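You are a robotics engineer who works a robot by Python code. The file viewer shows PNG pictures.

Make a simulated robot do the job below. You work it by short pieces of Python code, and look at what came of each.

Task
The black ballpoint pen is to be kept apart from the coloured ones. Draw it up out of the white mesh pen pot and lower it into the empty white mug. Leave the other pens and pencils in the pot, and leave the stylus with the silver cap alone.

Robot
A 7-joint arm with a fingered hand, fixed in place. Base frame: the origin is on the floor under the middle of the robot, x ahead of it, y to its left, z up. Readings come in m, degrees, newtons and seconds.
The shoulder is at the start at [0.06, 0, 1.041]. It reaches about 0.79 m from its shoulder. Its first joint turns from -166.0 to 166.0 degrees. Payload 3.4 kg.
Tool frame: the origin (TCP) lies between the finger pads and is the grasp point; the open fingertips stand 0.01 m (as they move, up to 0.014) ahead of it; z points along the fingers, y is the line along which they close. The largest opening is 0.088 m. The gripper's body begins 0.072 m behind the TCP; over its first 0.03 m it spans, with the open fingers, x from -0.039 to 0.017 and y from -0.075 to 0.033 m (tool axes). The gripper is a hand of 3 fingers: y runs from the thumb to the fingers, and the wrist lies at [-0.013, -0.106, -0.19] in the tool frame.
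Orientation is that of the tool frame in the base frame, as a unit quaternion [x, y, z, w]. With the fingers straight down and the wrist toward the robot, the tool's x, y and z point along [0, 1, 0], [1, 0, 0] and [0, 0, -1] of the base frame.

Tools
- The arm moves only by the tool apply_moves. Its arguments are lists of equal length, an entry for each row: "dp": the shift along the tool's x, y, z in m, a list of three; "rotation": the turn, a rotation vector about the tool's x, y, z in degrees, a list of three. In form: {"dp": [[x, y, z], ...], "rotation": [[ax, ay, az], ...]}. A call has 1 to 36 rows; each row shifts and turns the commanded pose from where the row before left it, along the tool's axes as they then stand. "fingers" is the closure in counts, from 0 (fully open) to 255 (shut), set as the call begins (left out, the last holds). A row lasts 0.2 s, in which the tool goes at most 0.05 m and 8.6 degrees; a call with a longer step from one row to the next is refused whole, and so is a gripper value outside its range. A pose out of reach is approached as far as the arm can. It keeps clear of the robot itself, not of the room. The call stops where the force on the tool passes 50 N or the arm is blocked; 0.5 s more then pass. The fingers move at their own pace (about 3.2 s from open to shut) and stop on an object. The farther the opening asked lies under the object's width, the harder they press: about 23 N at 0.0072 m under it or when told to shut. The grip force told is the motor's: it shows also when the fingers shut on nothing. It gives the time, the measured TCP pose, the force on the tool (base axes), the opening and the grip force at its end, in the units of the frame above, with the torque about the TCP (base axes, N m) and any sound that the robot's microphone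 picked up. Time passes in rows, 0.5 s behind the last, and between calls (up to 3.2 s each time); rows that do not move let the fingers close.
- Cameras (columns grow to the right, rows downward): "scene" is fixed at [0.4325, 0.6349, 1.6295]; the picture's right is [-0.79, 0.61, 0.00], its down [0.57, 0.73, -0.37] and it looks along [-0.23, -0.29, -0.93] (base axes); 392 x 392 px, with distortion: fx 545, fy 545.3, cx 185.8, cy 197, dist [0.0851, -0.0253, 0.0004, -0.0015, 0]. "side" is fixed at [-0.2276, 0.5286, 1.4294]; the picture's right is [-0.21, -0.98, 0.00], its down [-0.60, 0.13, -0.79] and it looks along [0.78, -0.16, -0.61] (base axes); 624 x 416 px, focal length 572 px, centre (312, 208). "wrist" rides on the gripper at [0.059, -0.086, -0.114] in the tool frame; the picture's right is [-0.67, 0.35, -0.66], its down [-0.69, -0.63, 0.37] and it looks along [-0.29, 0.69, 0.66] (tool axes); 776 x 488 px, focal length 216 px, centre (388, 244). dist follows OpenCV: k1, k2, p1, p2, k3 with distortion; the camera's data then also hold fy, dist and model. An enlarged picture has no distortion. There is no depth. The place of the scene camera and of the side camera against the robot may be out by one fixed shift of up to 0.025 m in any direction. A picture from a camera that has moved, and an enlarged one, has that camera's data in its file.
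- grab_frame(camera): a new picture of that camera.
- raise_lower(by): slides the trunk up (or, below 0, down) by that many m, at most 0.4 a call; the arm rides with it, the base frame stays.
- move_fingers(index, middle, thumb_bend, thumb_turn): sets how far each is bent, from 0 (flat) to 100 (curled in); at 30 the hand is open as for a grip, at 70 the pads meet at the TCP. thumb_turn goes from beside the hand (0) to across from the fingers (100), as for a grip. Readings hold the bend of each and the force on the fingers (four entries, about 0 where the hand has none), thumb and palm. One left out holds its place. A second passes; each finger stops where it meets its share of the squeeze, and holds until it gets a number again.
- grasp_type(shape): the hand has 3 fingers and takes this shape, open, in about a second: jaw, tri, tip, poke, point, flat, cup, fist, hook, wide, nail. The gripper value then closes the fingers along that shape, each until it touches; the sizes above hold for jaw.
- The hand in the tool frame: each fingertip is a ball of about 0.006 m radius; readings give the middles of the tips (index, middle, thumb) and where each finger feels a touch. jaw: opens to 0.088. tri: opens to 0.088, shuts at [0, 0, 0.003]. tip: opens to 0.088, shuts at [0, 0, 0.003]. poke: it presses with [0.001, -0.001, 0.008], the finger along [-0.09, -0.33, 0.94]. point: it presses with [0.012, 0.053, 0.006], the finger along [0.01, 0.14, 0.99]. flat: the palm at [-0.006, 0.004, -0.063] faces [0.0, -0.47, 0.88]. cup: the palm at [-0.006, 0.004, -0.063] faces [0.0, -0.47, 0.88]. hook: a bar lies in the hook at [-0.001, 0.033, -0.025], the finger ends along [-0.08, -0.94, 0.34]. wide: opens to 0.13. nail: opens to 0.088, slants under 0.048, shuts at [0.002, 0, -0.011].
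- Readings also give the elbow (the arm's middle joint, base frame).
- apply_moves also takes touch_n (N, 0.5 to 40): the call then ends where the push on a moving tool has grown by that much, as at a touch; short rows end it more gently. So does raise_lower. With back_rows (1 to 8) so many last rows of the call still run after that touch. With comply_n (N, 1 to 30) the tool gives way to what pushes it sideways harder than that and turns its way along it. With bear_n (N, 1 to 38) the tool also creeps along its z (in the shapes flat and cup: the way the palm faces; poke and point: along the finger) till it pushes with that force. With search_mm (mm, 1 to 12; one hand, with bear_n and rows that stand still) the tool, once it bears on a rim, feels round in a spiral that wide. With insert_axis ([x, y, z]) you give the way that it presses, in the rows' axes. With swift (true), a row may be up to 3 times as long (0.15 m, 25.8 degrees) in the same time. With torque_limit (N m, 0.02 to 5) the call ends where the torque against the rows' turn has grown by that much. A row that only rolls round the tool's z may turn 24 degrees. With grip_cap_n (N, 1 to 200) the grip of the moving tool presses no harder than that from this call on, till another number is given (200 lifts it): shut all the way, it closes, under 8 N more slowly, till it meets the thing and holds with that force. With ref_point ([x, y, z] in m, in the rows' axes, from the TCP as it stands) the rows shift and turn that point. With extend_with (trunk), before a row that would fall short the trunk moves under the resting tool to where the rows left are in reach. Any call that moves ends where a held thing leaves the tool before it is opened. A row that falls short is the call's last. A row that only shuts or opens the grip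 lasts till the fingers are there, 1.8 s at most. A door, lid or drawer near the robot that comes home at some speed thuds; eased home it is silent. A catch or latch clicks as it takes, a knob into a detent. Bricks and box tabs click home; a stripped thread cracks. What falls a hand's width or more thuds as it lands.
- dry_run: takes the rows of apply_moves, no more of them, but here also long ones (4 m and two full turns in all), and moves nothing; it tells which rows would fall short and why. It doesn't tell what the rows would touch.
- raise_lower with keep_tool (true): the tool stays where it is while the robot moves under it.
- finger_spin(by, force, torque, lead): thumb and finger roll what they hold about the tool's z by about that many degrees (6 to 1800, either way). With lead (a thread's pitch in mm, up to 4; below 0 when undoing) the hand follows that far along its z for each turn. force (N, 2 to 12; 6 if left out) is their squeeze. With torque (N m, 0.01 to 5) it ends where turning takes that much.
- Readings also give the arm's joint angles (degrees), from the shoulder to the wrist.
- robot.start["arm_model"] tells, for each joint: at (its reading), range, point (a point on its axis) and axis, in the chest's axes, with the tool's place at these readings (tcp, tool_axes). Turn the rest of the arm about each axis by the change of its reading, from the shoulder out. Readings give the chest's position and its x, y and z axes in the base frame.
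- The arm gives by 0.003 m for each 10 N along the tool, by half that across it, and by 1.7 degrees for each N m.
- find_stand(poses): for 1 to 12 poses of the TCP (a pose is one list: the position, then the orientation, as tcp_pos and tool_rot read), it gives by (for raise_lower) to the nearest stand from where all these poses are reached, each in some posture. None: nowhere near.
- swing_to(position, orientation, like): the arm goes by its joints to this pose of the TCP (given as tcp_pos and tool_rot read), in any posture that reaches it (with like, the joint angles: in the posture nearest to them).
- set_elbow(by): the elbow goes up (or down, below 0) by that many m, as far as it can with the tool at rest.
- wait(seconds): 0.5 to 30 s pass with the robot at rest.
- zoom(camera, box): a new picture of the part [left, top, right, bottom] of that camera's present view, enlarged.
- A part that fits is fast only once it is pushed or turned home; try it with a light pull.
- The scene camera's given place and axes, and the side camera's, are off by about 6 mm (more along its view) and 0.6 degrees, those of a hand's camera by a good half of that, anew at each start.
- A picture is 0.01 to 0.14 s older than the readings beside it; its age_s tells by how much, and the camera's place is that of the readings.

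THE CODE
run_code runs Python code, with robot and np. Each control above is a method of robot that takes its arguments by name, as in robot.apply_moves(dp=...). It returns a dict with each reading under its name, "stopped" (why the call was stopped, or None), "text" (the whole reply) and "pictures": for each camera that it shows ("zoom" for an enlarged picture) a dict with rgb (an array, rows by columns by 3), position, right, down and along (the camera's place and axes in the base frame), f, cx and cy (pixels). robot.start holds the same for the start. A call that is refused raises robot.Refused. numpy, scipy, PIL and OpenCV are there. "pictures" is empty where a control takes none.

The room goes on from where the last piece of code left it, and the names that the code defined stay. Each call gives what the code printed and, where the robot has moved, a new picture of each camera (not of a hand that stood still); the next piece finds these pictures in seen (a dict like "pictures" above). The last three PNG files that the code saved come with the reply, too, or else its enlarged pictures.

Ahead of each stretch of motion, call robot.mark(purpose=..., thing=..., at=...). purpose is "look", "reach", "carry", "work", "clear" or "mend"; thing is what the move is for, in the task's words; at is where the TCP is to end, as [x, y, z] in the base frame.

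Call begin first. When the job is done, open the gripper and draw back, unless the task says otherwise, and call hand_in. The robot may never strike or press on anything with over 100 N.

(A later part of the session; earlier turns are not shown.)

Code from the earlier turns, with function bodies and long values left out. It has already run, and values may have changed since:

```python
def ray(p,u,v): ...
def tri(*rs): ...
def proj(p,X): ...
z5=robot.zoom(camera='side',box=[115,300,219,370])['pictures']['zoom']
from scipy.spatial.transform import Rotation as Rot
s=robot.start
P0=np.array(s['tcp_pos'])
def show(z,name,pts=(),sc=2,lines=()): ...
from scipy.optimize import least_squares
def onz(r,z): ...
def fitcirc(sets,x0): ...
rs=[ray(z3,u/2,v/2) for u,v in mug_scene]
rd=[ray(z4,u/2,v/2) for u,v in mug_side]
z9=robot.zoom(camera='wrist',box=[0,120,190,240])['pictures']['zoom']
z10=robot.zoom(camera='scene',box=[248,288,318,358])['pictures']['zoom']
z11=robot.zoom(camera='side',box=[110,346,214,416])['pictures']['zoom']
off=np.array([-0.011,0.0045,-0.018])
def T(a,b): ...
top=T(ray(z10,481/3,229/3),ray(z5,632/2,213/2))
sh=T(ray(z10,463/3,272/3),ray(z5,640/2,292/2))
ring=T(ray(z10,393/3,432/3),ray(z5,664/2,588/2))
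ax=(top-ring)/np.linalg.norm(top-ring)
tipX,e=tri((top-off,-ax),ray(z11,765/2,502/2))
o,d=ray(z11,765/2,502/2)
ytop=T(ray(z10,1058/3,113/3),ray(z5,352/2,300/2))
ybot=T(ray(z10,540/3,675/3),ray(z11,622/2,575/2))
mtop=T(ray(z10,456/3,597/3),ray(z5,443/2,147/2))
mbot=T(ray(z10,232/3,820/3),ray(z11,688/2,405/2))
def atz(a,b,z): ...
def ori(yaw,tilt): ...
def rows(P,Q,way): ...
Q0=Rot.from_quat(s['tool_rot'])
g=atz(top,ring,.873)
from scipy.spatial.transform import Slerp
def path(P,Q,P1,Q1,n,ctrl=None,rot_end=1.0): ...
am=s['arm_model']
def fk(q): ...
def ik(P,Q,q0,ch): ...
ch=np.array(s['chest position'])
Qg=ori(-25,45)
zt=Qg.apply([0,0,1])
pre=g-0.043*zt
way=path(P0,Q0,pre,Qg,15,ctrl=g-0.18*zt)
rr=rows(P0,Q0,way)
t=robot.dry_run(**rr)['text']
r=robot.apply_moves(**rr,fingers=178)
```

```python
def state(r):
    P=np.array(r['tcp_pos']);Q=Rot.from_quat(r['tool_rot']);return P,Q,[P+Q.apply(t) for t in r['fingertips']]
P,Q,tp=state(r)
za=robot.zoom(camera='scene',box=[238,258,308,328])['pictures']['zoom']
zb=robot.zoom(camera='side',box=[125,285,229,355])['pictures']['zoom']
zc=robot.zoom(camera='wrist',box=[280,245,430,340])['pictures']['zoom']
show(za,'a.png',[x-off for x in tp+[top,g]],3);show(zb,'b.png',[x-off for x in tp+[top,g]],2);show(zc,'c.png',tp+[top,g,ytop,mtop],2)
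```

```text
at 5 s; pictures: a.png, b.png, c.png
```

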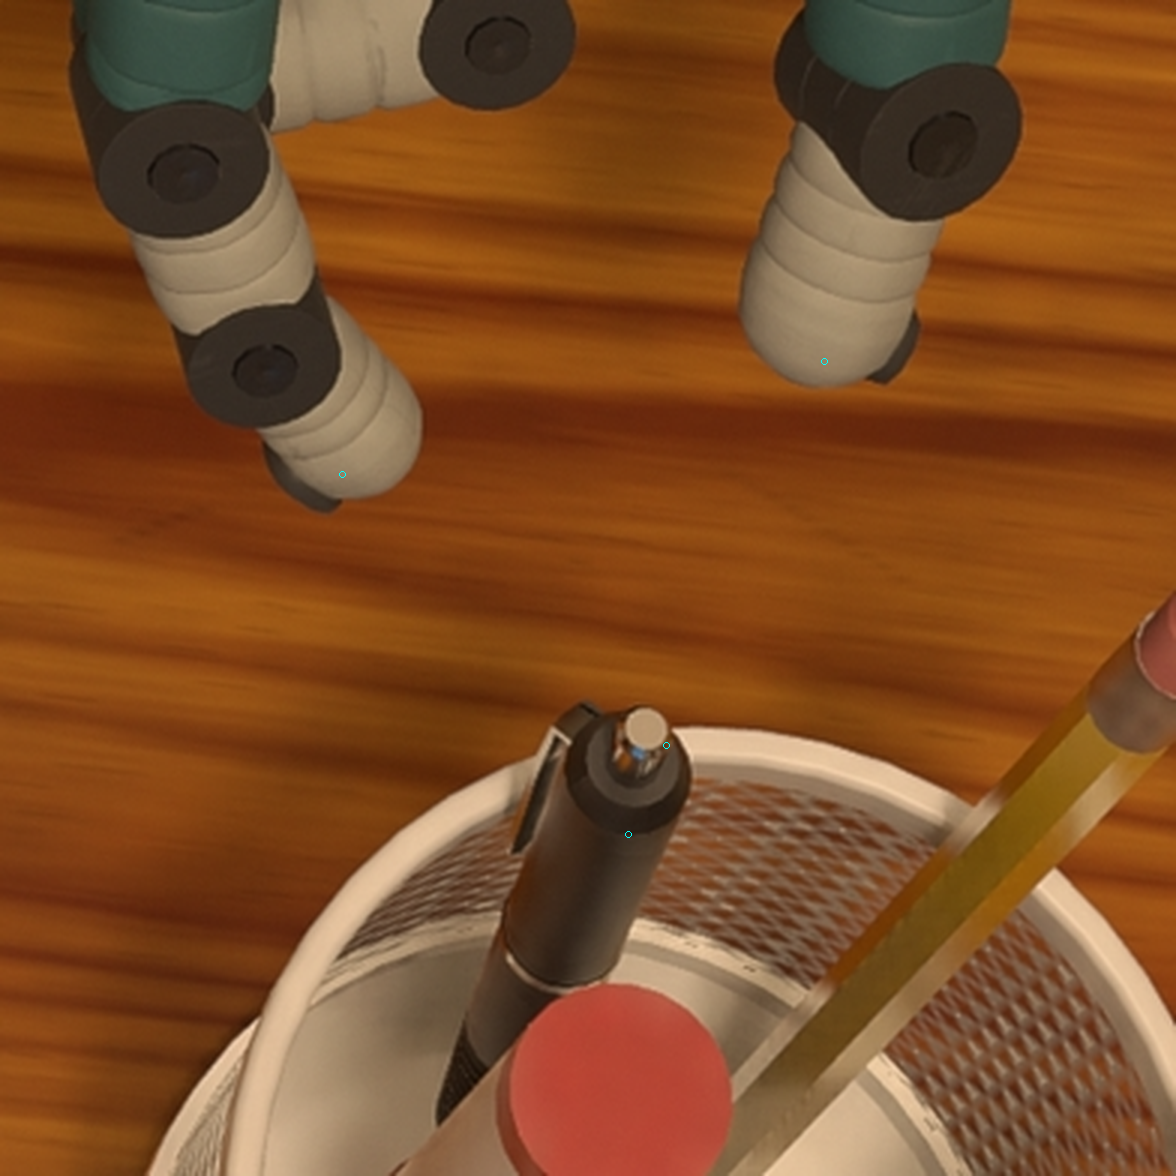

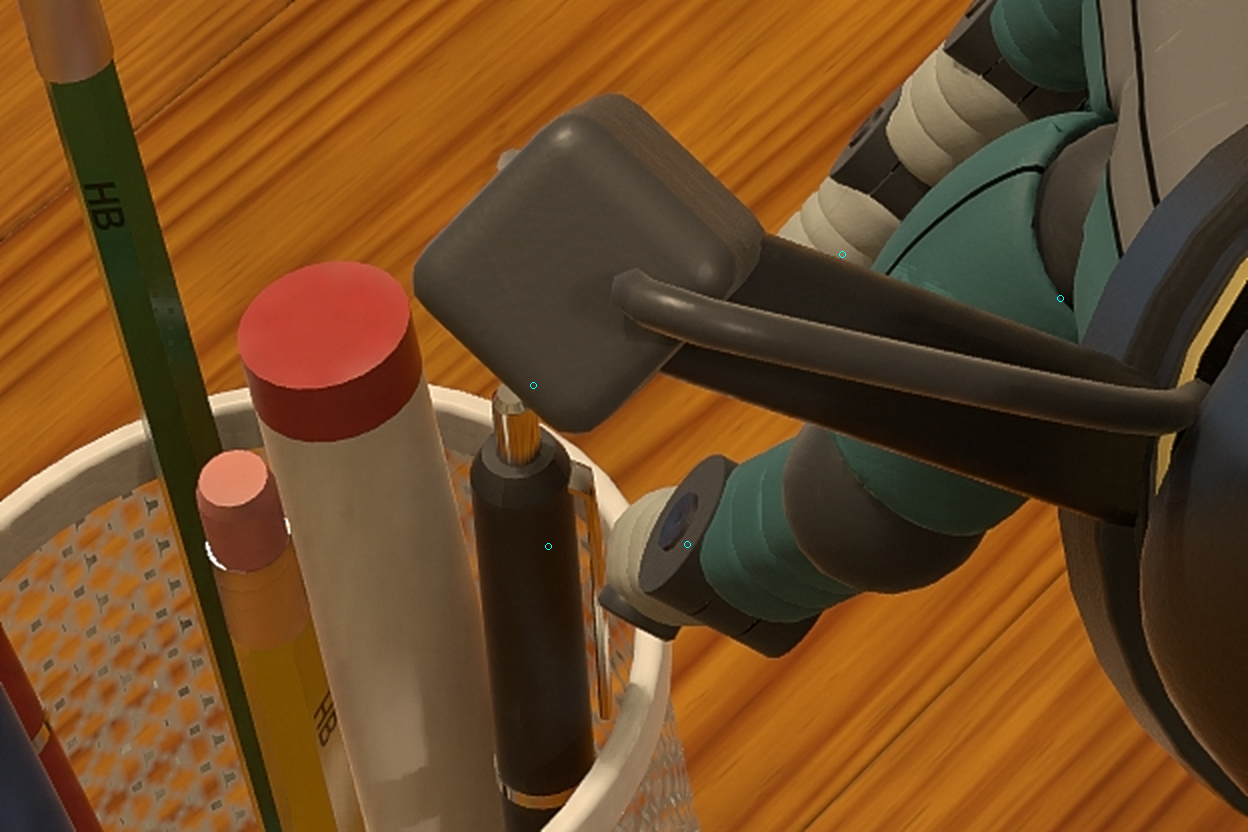

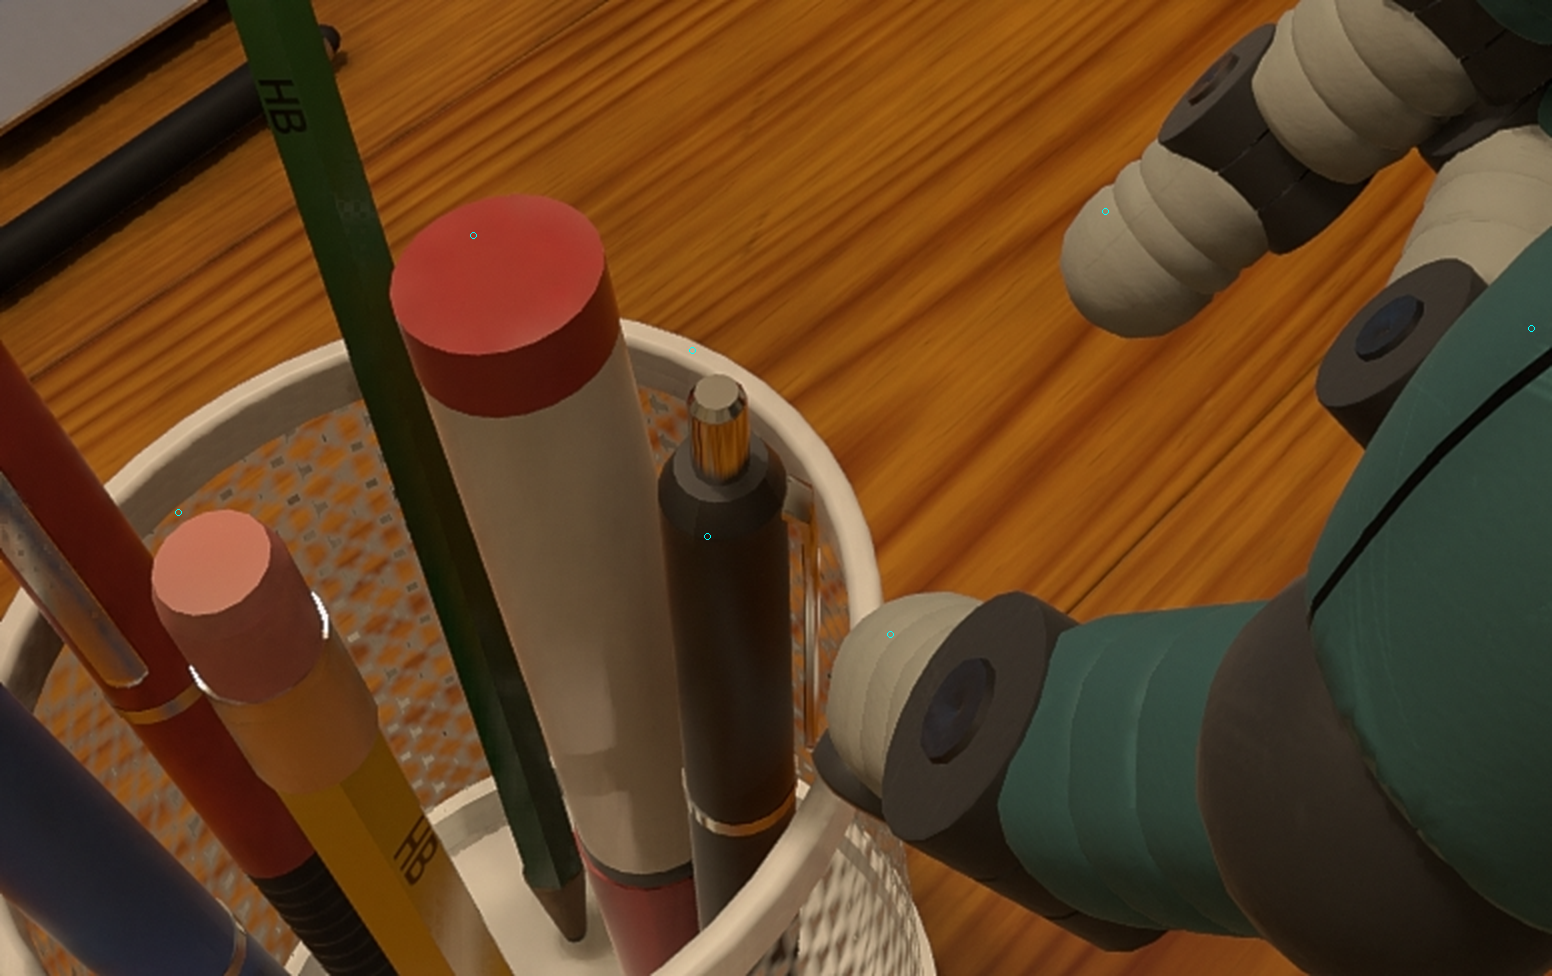

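```python
def shift(z,sc,pairs):
    ds=[]
    for X,(u,v) in pairs:
        o,d=ray(z,u/sc,v/sc);w=X-o;ds.append(w-d*(w@d))
    return ds
def calib(z,sc,pairs,base):
    ds=shift(z,sc,[(X-base,uv) for X,uv in pairs]);print(ds);return base+np.mean(ds,0)
oa=calib(za,3,[(tp[0],(351,428)),(tp[2],(825,301))],off)
ob=calib(zb,2,[(tp[0],(838,268)),(tp[2],(675,556))],off)
oc=calib(zc,2,[(tp[0],(1140,258)),(tp[2],(937,697))],np.zeros(3))
def R_(z,o,sc,u,v):
    a,d=ray(z,u/sc,v/sc);return a+o,d
top2,e=tri(R_(za,oa,3,647,729),R_(zb,ob,2,514,392),R_(zc,oc,2,716,392));print(top2,e,top)
sh2,e=tri(R_(za,oa,3,629,772),R_(zb,ob,2,521,471),R_(zc,oc,2,722,490));print(sh2,e,sh)
ring2,e=tri(R_(za,oa,3,560,932),R_(zb,ob,2,545,766),R_(zc,oc,2,739,783));print(ring2,e,ring)
m2,e=tri(R_(za,oa,3,622,1097),R_(zb,ob,2,325,325),R_(zc,oc,2,498,274));print(m2,e,mtop)
y2,e=tri(R_(z10,oa,3,1058,113),R_(zb,ob,2,233,479),R_(zc,oc,2,211,562));print(y2,e,ytop)
g2=atz(top2,ring2,sh2[2]-0.012);print('g2',g2,'mid',(tp[0]+tp[2])/2)
print(Q.inv().apply(g2-(tp[0]+tp[2])/2))
```

```text
[array([ 0.0027,  0.0023, -0.0009]), array([ 0.0029,  0.0035, -0.0011])]
[array([ 0.0009, -0.0006,  0.0008]), array([ 0.0007, -0.0013,  0.0005])]
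[array([0.0029, 0.0023, 0.0023]), array([0.0033, 0.0027, 0.0021])]
[0.2449 0.6045 0.8955] [0.0002967049783421657, 0.00021872296312386264, 0.0002298080544300666] [0.2422 0.6033 0.8976]
[0.2452 0.6056 0.8834] [0.00036511019354699015, 0.00040556218300558133, 0.0004780373199616913] [0.2426 0.6043 0.8857]
[0.2468 0.6101 0.8361] [0.0007049285379721801, 0.0005760603408481646, 0.0007424556100375931] [0.2443 0.6087 0.8385]
[0.2638 0.6243 0.8893] [9.637586106273847e-05, 0.00021654112529752713, 0.0002481381704667255] [0.2609 0.623  0.8914]
[0.2123 0.6261 0.9249] [0.0005709874291441394, 0.0001547880829888655, 0.00041967780195542863] [0.2096 0.6246 0.9267]
g2 [0.2457 0.6068 0.8714] mid [0.2315 0.5803 0.9024]
[-0.0009  0.0016  0.0432]
at 5 s; pictures: none, as the robot has not moved
```

```python
d=Q.inv().apply(g2-(tp[0]+tp[2])/2)
fr=np.array([.12,.22,.24,.2,.14,.08])
rr=dict(dp=[(d*f).tolist() for f in fr],rotation=[[0,0,0]]*len(fr))
t=robot.dry_run(**rr)['text'];assert t.startswith('every row'),t
robot.mark(purpose='reach',thing='black ballpoint pen',at=(P+Q.apply(d)).tolist())
r=robot.apply_moves(**rr);print(r['text'])
P,Q,tp=state(r)
print(Q.inv().apply(g2-(tp[0]+tp[2])/2))
za=robot.zoom(camera='scene',box=[238,275,308,345])['pictures']['zoom']
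zc=robot.zoom(camera='wrist',box=[300,235,450,330])['pictures']['zoom']
show(za,'a.png',[x-oa for x in tp+[top2,g2]],3);show(zc,'c.png',[x-oc for x in tp+[top2,g2,y2,m2]],2)
```

```text
clock: 6.7
tcp_pos: [0.245, 0.6036, 0.8721]
tool_rot: [0.779, 0.496, 0.322, -0.206]
ft_force: [0.6, -0.2, 0.5]
ft_torque: [0.0, 0.0, -0.01]
opening: 0.025
gripper_force: 0.0
shape: tip
bend: [57.0, 93.0, 59.0, 100.0]
finger forces: [0.0, 0.0, 0.0, 0.1, 0.0, 0.1]
fingertips: [[-0.0004, 0.019, 0.0035], [-0.0064, -0.0031, -0.0392], [0.0001, -0.02, 0.0027]]
joint angles: [-87.7, 59.1, -1.6, 64.7, -67.2, 55.0, 169.3]
elbow: [0.0703, 0.2426, 1.1424]
joints allow a turn about the tool's z of: [60.0, -30.0]
trunk travel left (down, up): [-0.514, 0.076]
chest position: [-0.0006, 0.0024, 1.0402]
chest axes: [[1.0, 0.0, 0.0008], [0.0, 1.0, -0.0017], [-0.0008, 0.0017, 1.0]]
[ 0.0019 -0.0002 -0.0003]
at 7 s; pictures: scene, wrist, side, a.png, c.png
```

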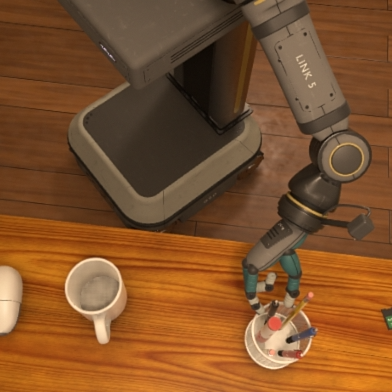

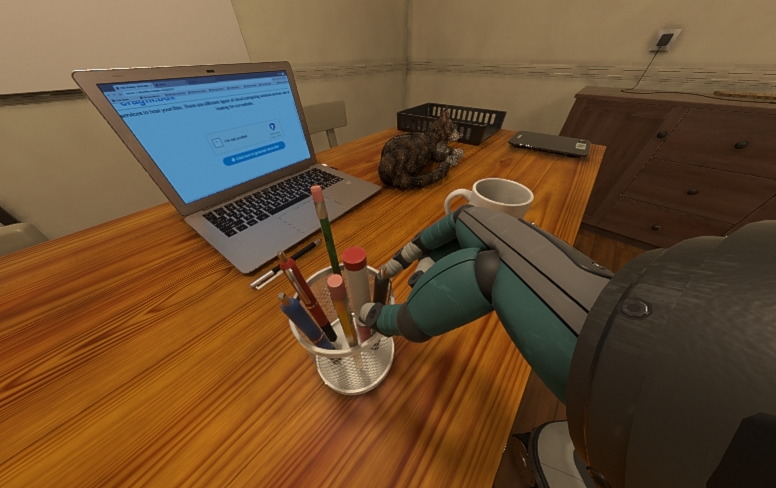

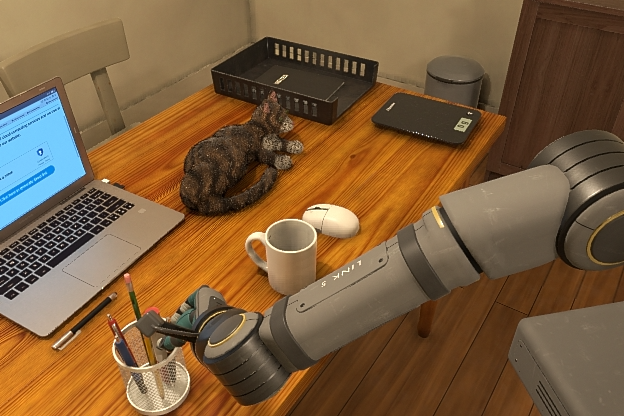

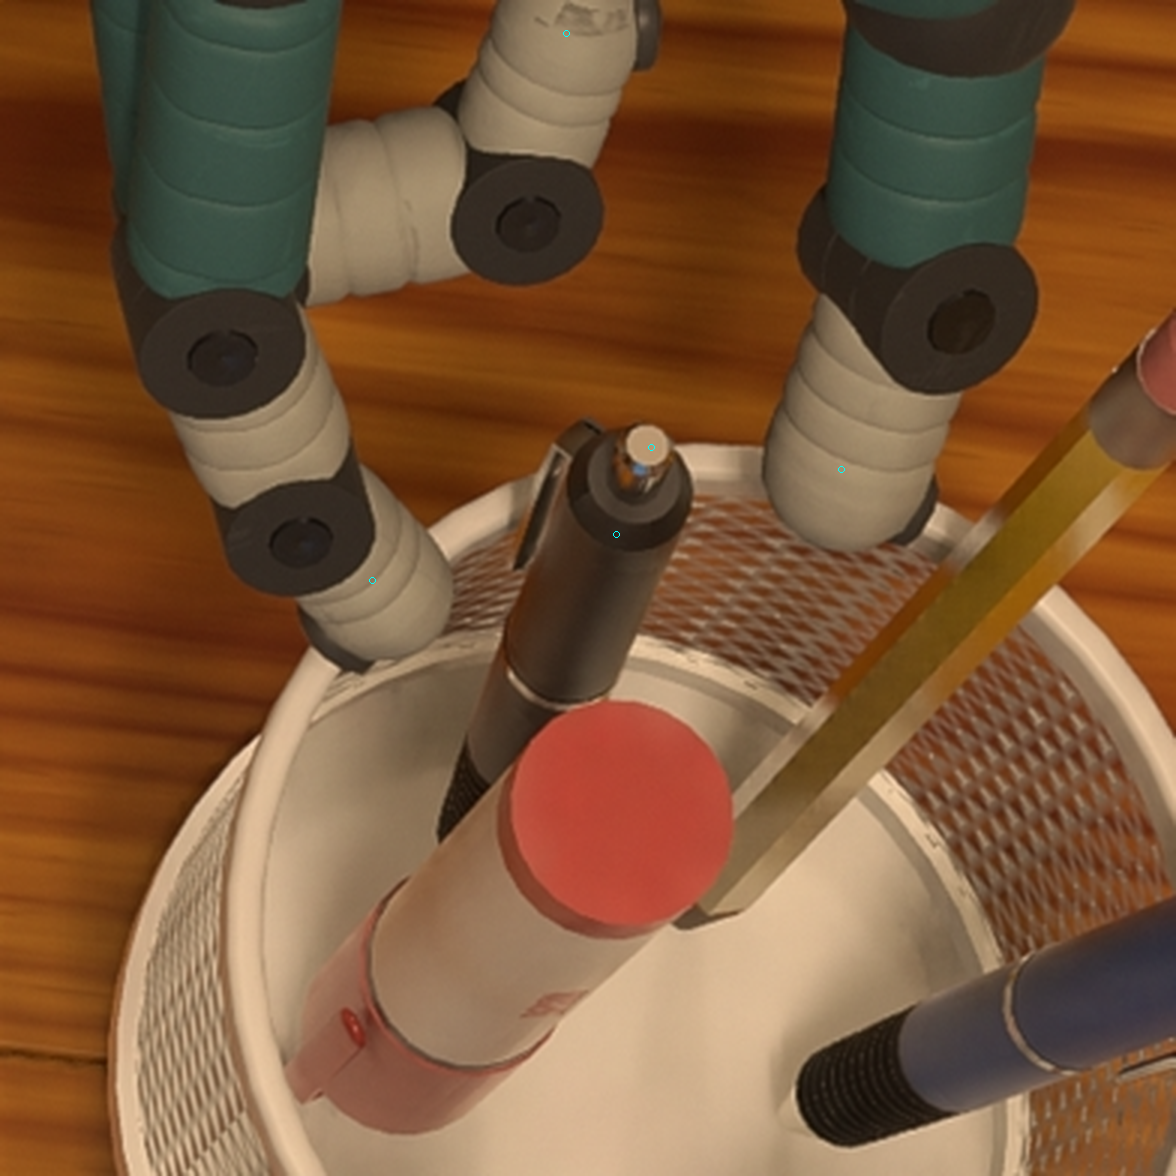

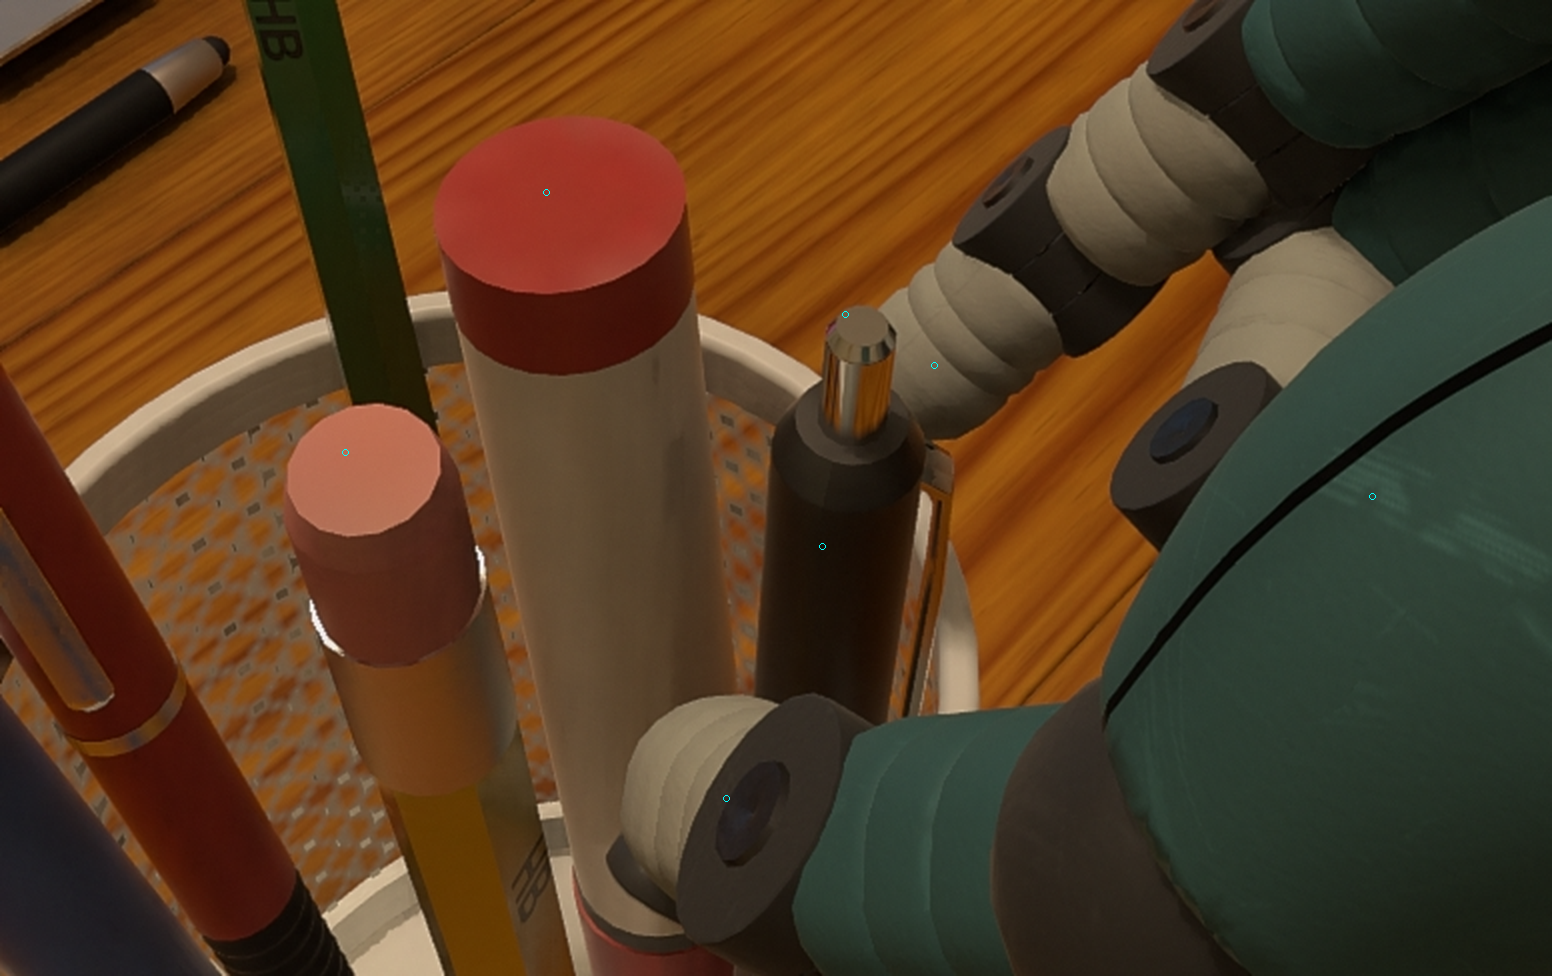

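```python
robot.mark(purpose='reach',thing='black ballpoint pen',at=P.tolist())
r=robot.apply_moves(dp=[[0,0,0]],rotation=[[0,0,0]],fingers=255,grip_cap_n=6);print(r['text'])
P,Q,tp=state(r)
za=robot.zoom(camera='scene',box=[238,275,308,345])['pictures']['zoom']
zc=robot.zoom(camera='wrist',box=[300,235,450,330])['pictures']['zoom']
show(za,'a.png',[x-oa for x in tp+[top2,g2]],3);show(zc,'c.png',[x-oc for x in tp+[top2,g2,y2,m2]],2)
```

```text
clock: 8.3
tcp_pos: [0.2449, 0.6036, 0.8721]
tool_rot: [0.779, 0.496, 0.324, -0.207]
ft_force: [-0.3, 0.6, 0.6]
mean force: [0.26, -0.06, 0.02]
ft_torque: [0.01, 0.02, 0.01]
opening: 0.0025
gripper_force: 5.7
shape: tip
bend: [66.0, 96.0, 67.0, 100.0]
finger forces: [6.3, 0.1, 0.0, 0.1, 6.2, 0.1]
fingertips: [[0.001, 0.007, 0.0043], [-0.0073, -0.0032, -0.0438], [-0.0002, -0.0104, 0.0014]]
touch: [[0.001, 0.0037, 0.0043], -, [0.0001, -0.0052, 0.0026]]
joint angles: [-87.8, 59.1, -1.6, 64.8, -67.3, 54.9, 169.3]
elbow: [0.0703, 0.2426, 1.1424]
joints allow a turn about the tool's z of: [60.0, -30.0]
trunk travel left (down, up): [-0.514, 0.076]
chest position: [-0.0006, 0.0024, 1.0402]
chest axes: [[1.0, 0.0, 0.0008], [0.0, 1.0, -0.0016], [-0.0008, 0.0016, 1.0]]
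at 8 s; pictures: scene, wrist, side, a.png, c.png
```

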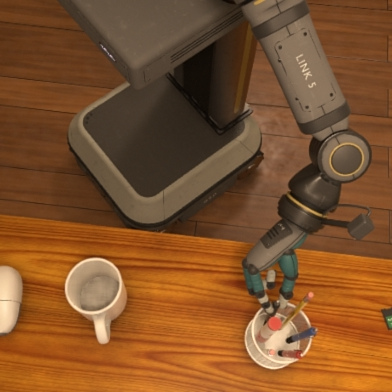

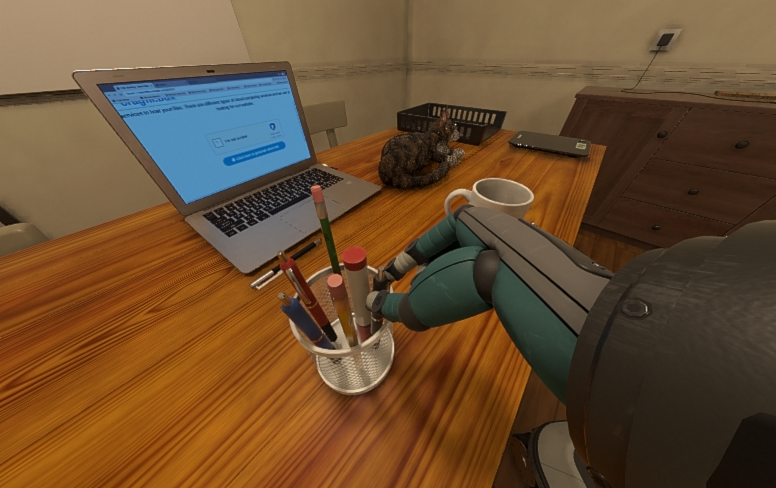

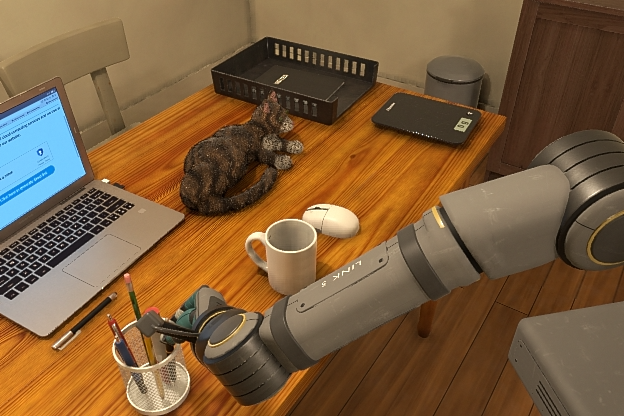

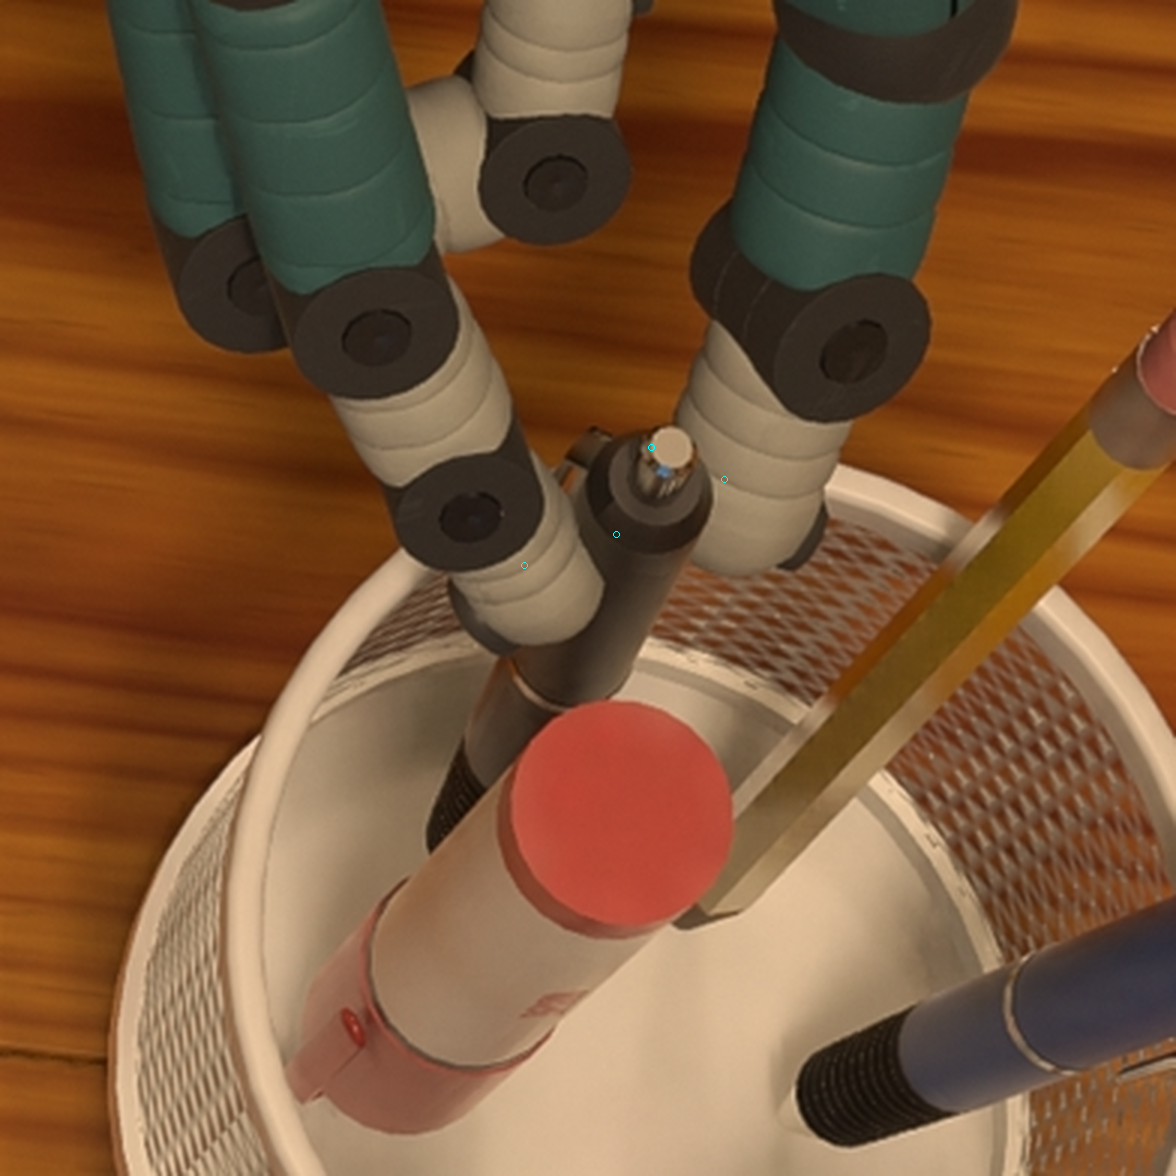

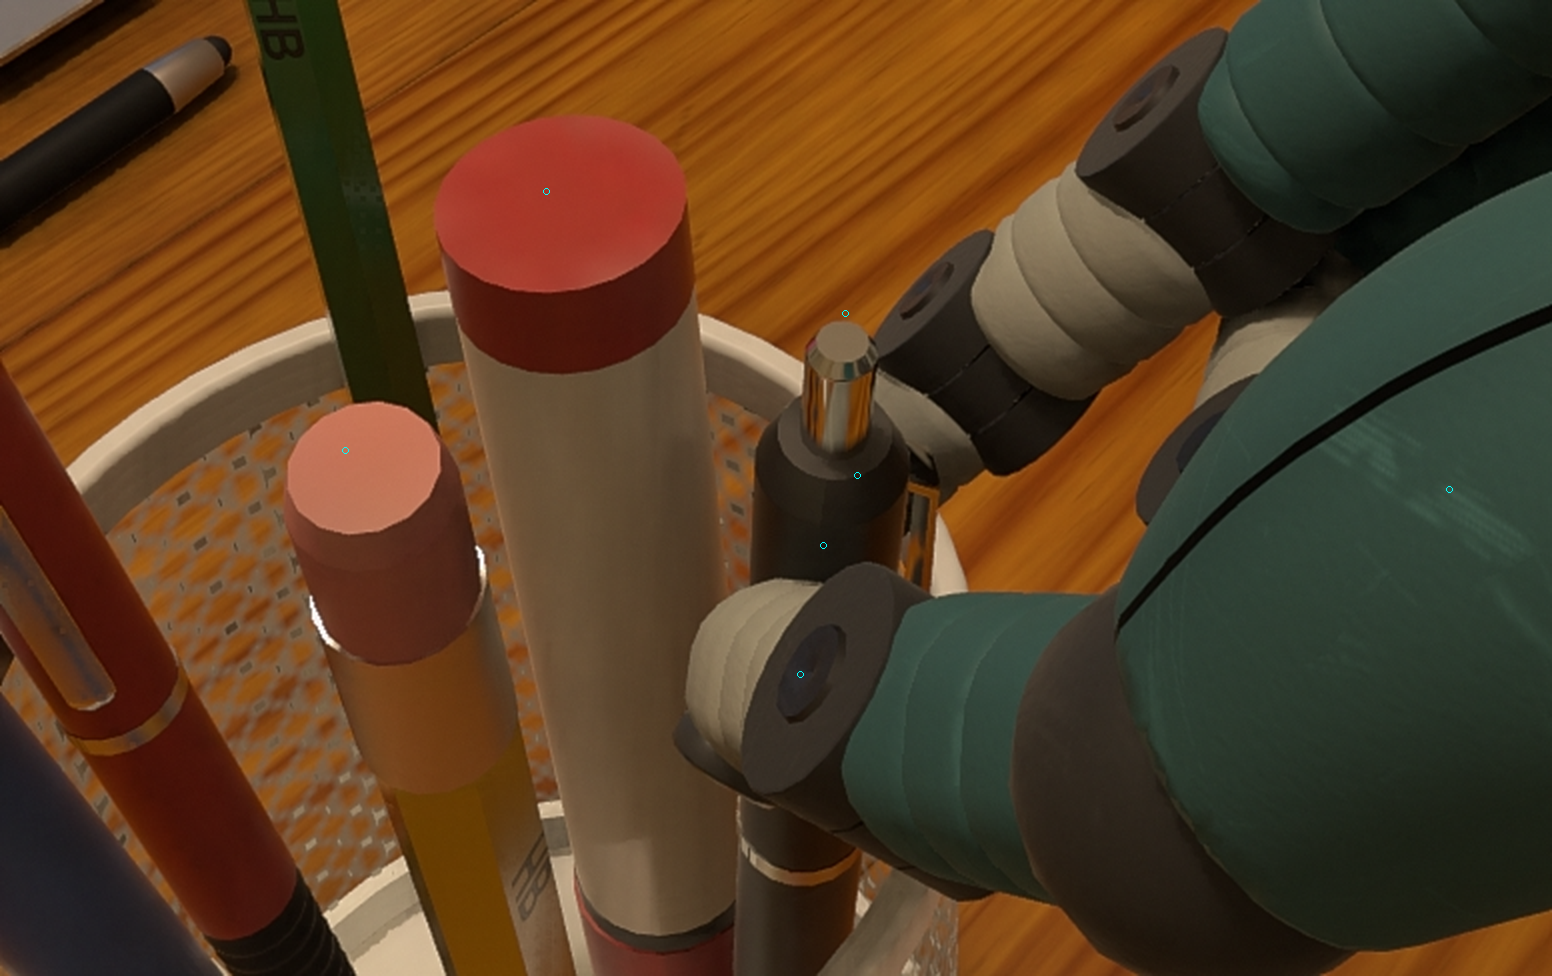

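```python
up=np.array([-0.05,-0.082,1.0])*0.14
way=path(P,Q,P+up,Q,13)
rr=rows(P,Q,way)
t=robot.dry_run(**rr)['text'];assert t.startswith('every row'),t
robot.mark(purpose='carry',thing='black ballpoint pen',at=(P+up).tolist())
r=robot.apply_moves(**rr);print(r['text'])
P,Q,tp=state(r)
za=robot.zoom(camera='scene',box=[238,275,338,375])['pictures']['zoom']
zb=robot.zoom(camera='side',box=[50,220,290,380])['pictures']['zoom']
zc=robot.zoom(camera='wrist',box=[260,255,500,406])['pictures']['zoom']
show(za,'a.png',[],3);show(zb,'b.png',[],2);show(zc,'c.png',[],2)
```

```text
clock: 11.2
tcp_pos: [0.2366, 0.5933, 1.0136]
tool_rot: [0.779, 0.497, 0.323, -0.206]
ft_force: [0.4, 0.4, 1.0]
ft_torque: [0.01, 0.0, 0.01]
opening: 0.0028
gripper_force: 6.4
shape: tip
bend: [67.0, 100.0, 66.0, 100.0]
finger forces: [6.7, 0.1, 0.0, 0.0, 6.8, 0.0]
fingertips: [[0.0011, 0.0069, 0.0041], [-0.0067, -0.002, -0.0494], [-0.0002, -0.0105, 0.0022]]
touch: [[0.001, 0.0041, 0.0047], -, [-0.0001, -0.0074, 0.0028]]
joint angles: [-87.0, 42.8, 1.1, 66.1, -61.1, 63.1, 154.4]
elbow: [0.0701, 0.1968, 1.2054]
joints allow a turn about the tool's z of: [40.0, -90.0]
trunk travel left (down, up): [-0.514, 0.076]
chest position: [-0.0007, 0.0023, 1.0402]
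chest axes: [[1.0, 0.0, 0.0008], [0.0, 1.0, -0.0015], [-0.0008, 0.0015, 1.0]]
at 11 s; pictures: scene, wrist, side, a.png, b.png, c.png
```

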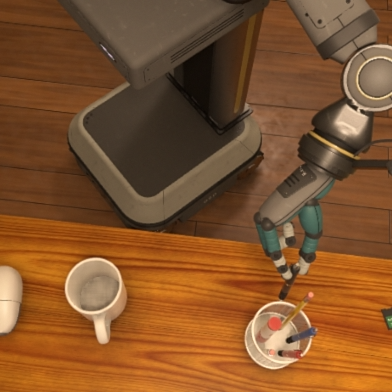

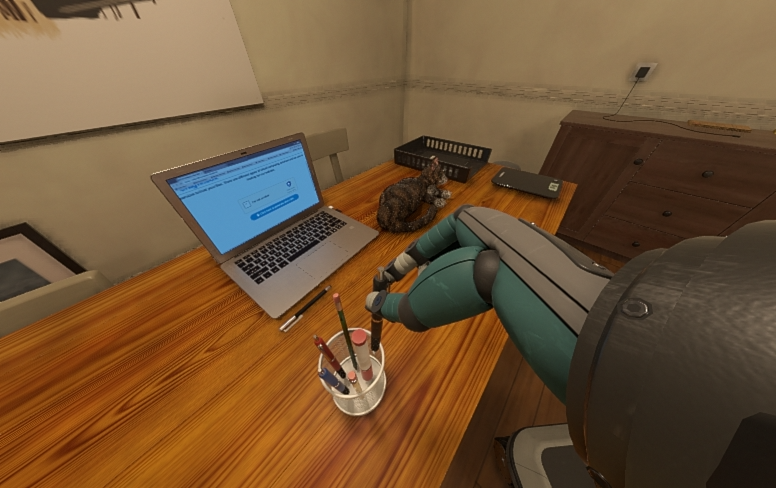

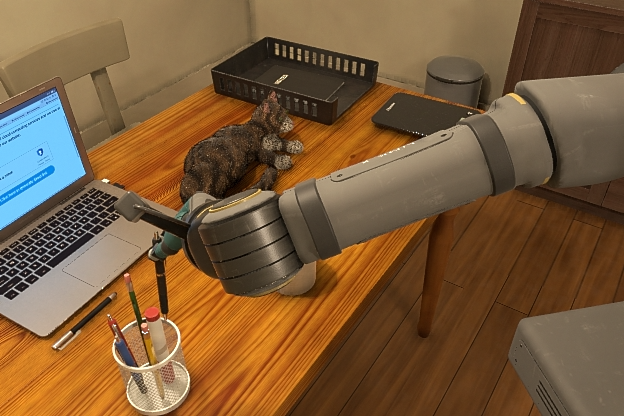

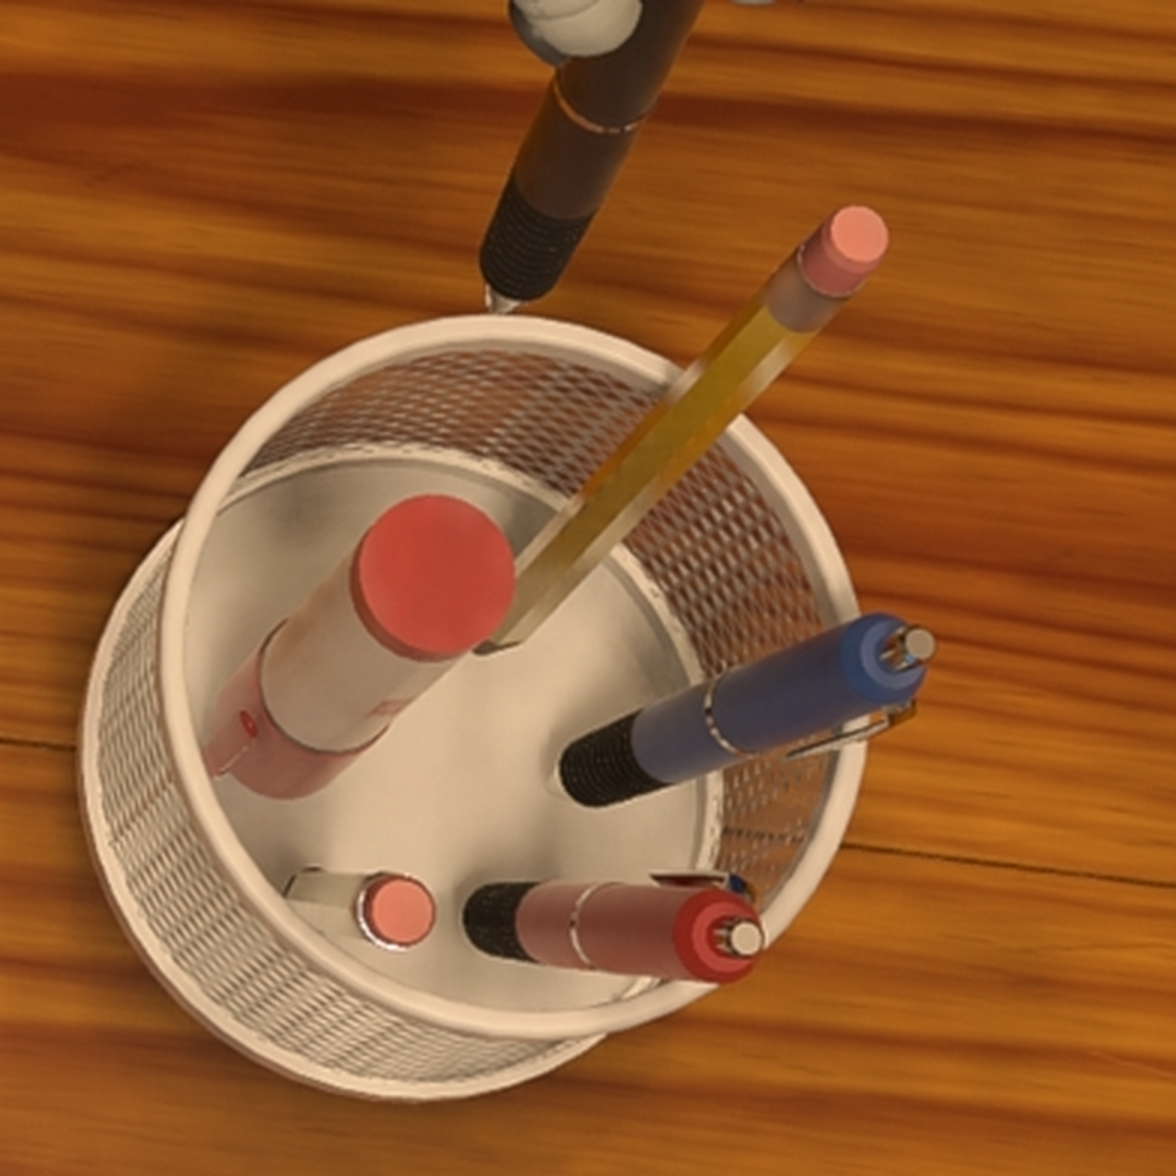

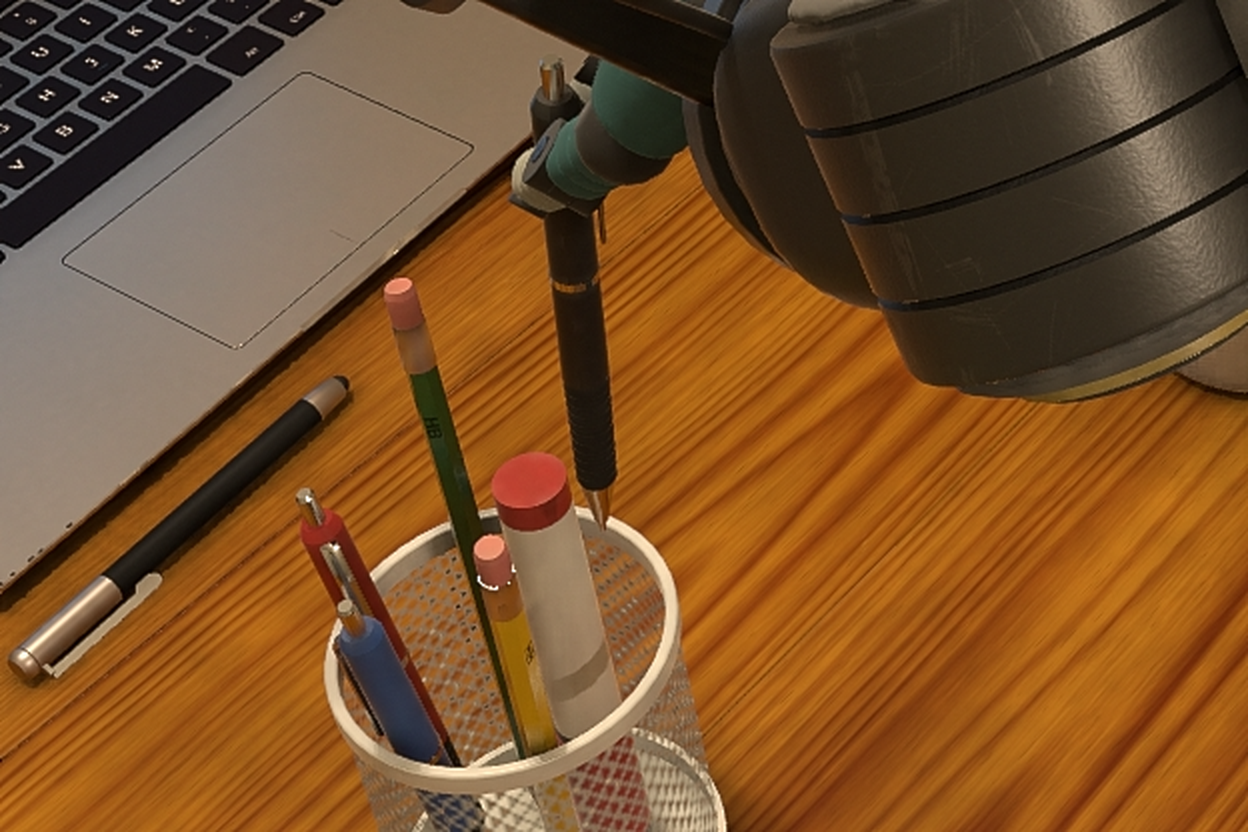

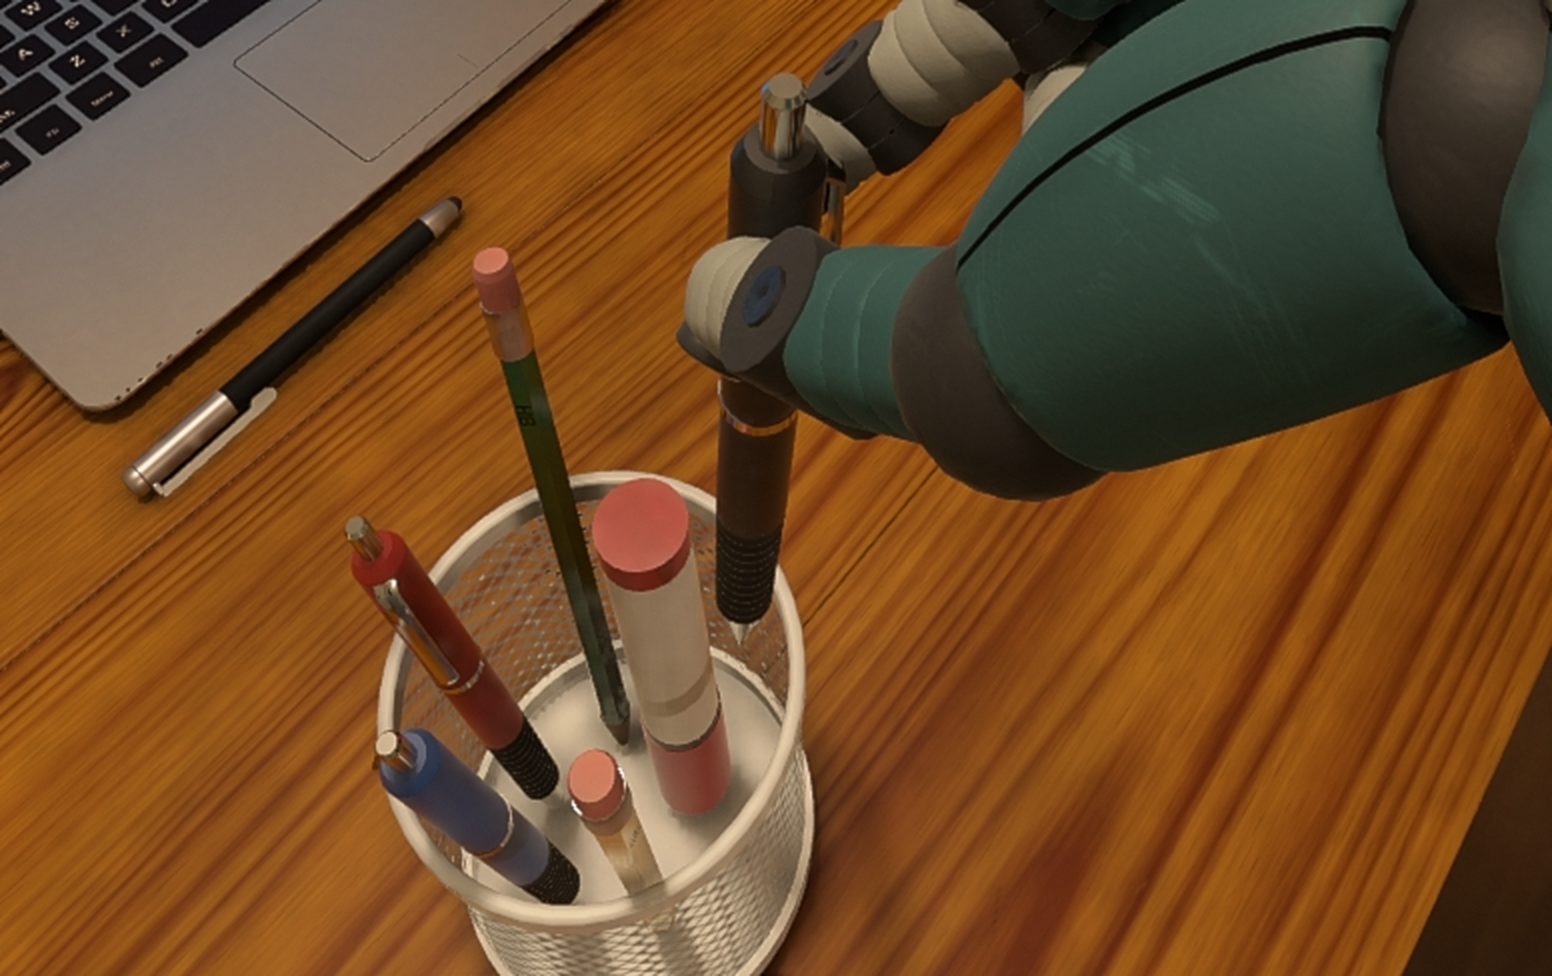

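```python
tipW,e=tri(R_(za,oa,3,490,319),R_(zb,ob,2,604,531),R_(zc,oc,2,741,647));print(tipW,e)
mid=(tp[0]+tp[2])/2
tipT=Q.inv().apply(tipW-P);midT=Q.inv().apply(mid-P);print(tipW-mid,tipT)
print(fitcirc([(o+oa,d) for o,d in rs]+[(o+ob,d) for o,d in rd],[.42,.42,.85,.04]))
M=np.array([0.4205,0.425,0.8455])
Qm=ori(-48,43)
axm=Qm.apply(midT-tipT);axm/=np.linalg.norm(axm);h=np.r_[axm[:2],0];lean=np.linalg.norm(h);h/=lean
print(axm,np.degrees(np.arcsin(lean)))
tipgoal=M+h*(0.024-0.09*lean)+[0,0,0.022]
Pm=tipgoal-Qm.apply(tipT);print(tipgoal,Pm)
way=path(P,Q,Pm,Qm,14,ctrl=(P+Pm)/2+[-0.01,-0.01,0.025])
rr=rows(P,Q,way)
t=robot.dry_run(**rows(P,Q,way+[(Pm-[0,0,.12],Qm)]))['text'];assert t.startswith('every row'),t
robot.mark(purpose='carry',thing='black ballpoint pen',at=Pm.tolist())
r=robot.apply_moves(**rr);print(r['text'])
P,Q,tp=state(r)
za=robot.zoom(camera='scene',box=[30,215,150,335])['pictures']['zoom']
zb=robot.zoom(camera='side',box=[180,140,420,300])['pictures']['zoom']
zc=robot.zoom(camera='wrist',box=[260,255,500,406])['pictures']['zoom']
circ=[M+0.04*np.array([np.cos(a),np.sin(a),0]) for a in np.linspace(0,2*np.pi,40)]
tw=P+Q.apply(tipT)
show(za,'a.png',[tw-oa],3,[[c-oa for c in circ]]);show(zb,'b.png',[tw-ob],2,[[c-ob for c in circ]]);show(zc,'c.png',[tw-oc],2,[[c-oc for c in circ]])
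```

```text
[0.2404 0.6067 0.892 ] [0.0008957924564126432, 0.0013791114805766992, 0.0019869667400647787]
[ 0.0044  0.0103 -0.1197] [-0.0763 -0.0022  0.0956]
(array([0.4221, 0.4259, 0.8454, 0.0405]), np.float64(0.0013559408393356218))
[-0.0407 -0.041   0.9983] 3.3101270805825442
[0.4072 0.4117 0.8675] [0.4017 0.4037 0.9895]
clock: 12.3
tcp_pos: [0.2604, 0.5614, 1.0164]
tool_rot: [0.794, 0.473, 0.328, -0.195]
ft_force: [0.3, 0.0, 0.4]
ft_torque: [0.03, 0.01, 0.02]
opening: 0.0
gripper_force: 5.0
shape: tip
bend: [68.0, 93.0, 70.0, 100.0]
finger forces: [0.0, 0.2, 0.1, 0.0, 0.0, 0.0]
fingertips: [[0.0019, 0.0035, 0.0038], [-0.0073, -0.0027, -0.0389], [-0.0001, -0.0072, 0.0032]]
joint angles: [-85.5, 37.1, -0.3, 74.7, -61.1, 62.3, 157.3]
elbow: [0.074, 0.1839, 1.2277]
joints allow a turn about the tool's z of: [60.0, -90.0]
trunk travel left (down, up): [-0.513, 0.077]
chest position: [-0.0006, 0.0022, 1.0402]
chest axes: [[1.0, 0.0, 0.0008], [0.0, 1.0, -0.0014], [-0.0008, 0.0014, 1.0]]
heard: thud
stopped in row 4: the held thing left the tool; the commanded pose is now the measured one
at 12 s; pictures: scene, wrist, side, a.png, b.png, c.png
```

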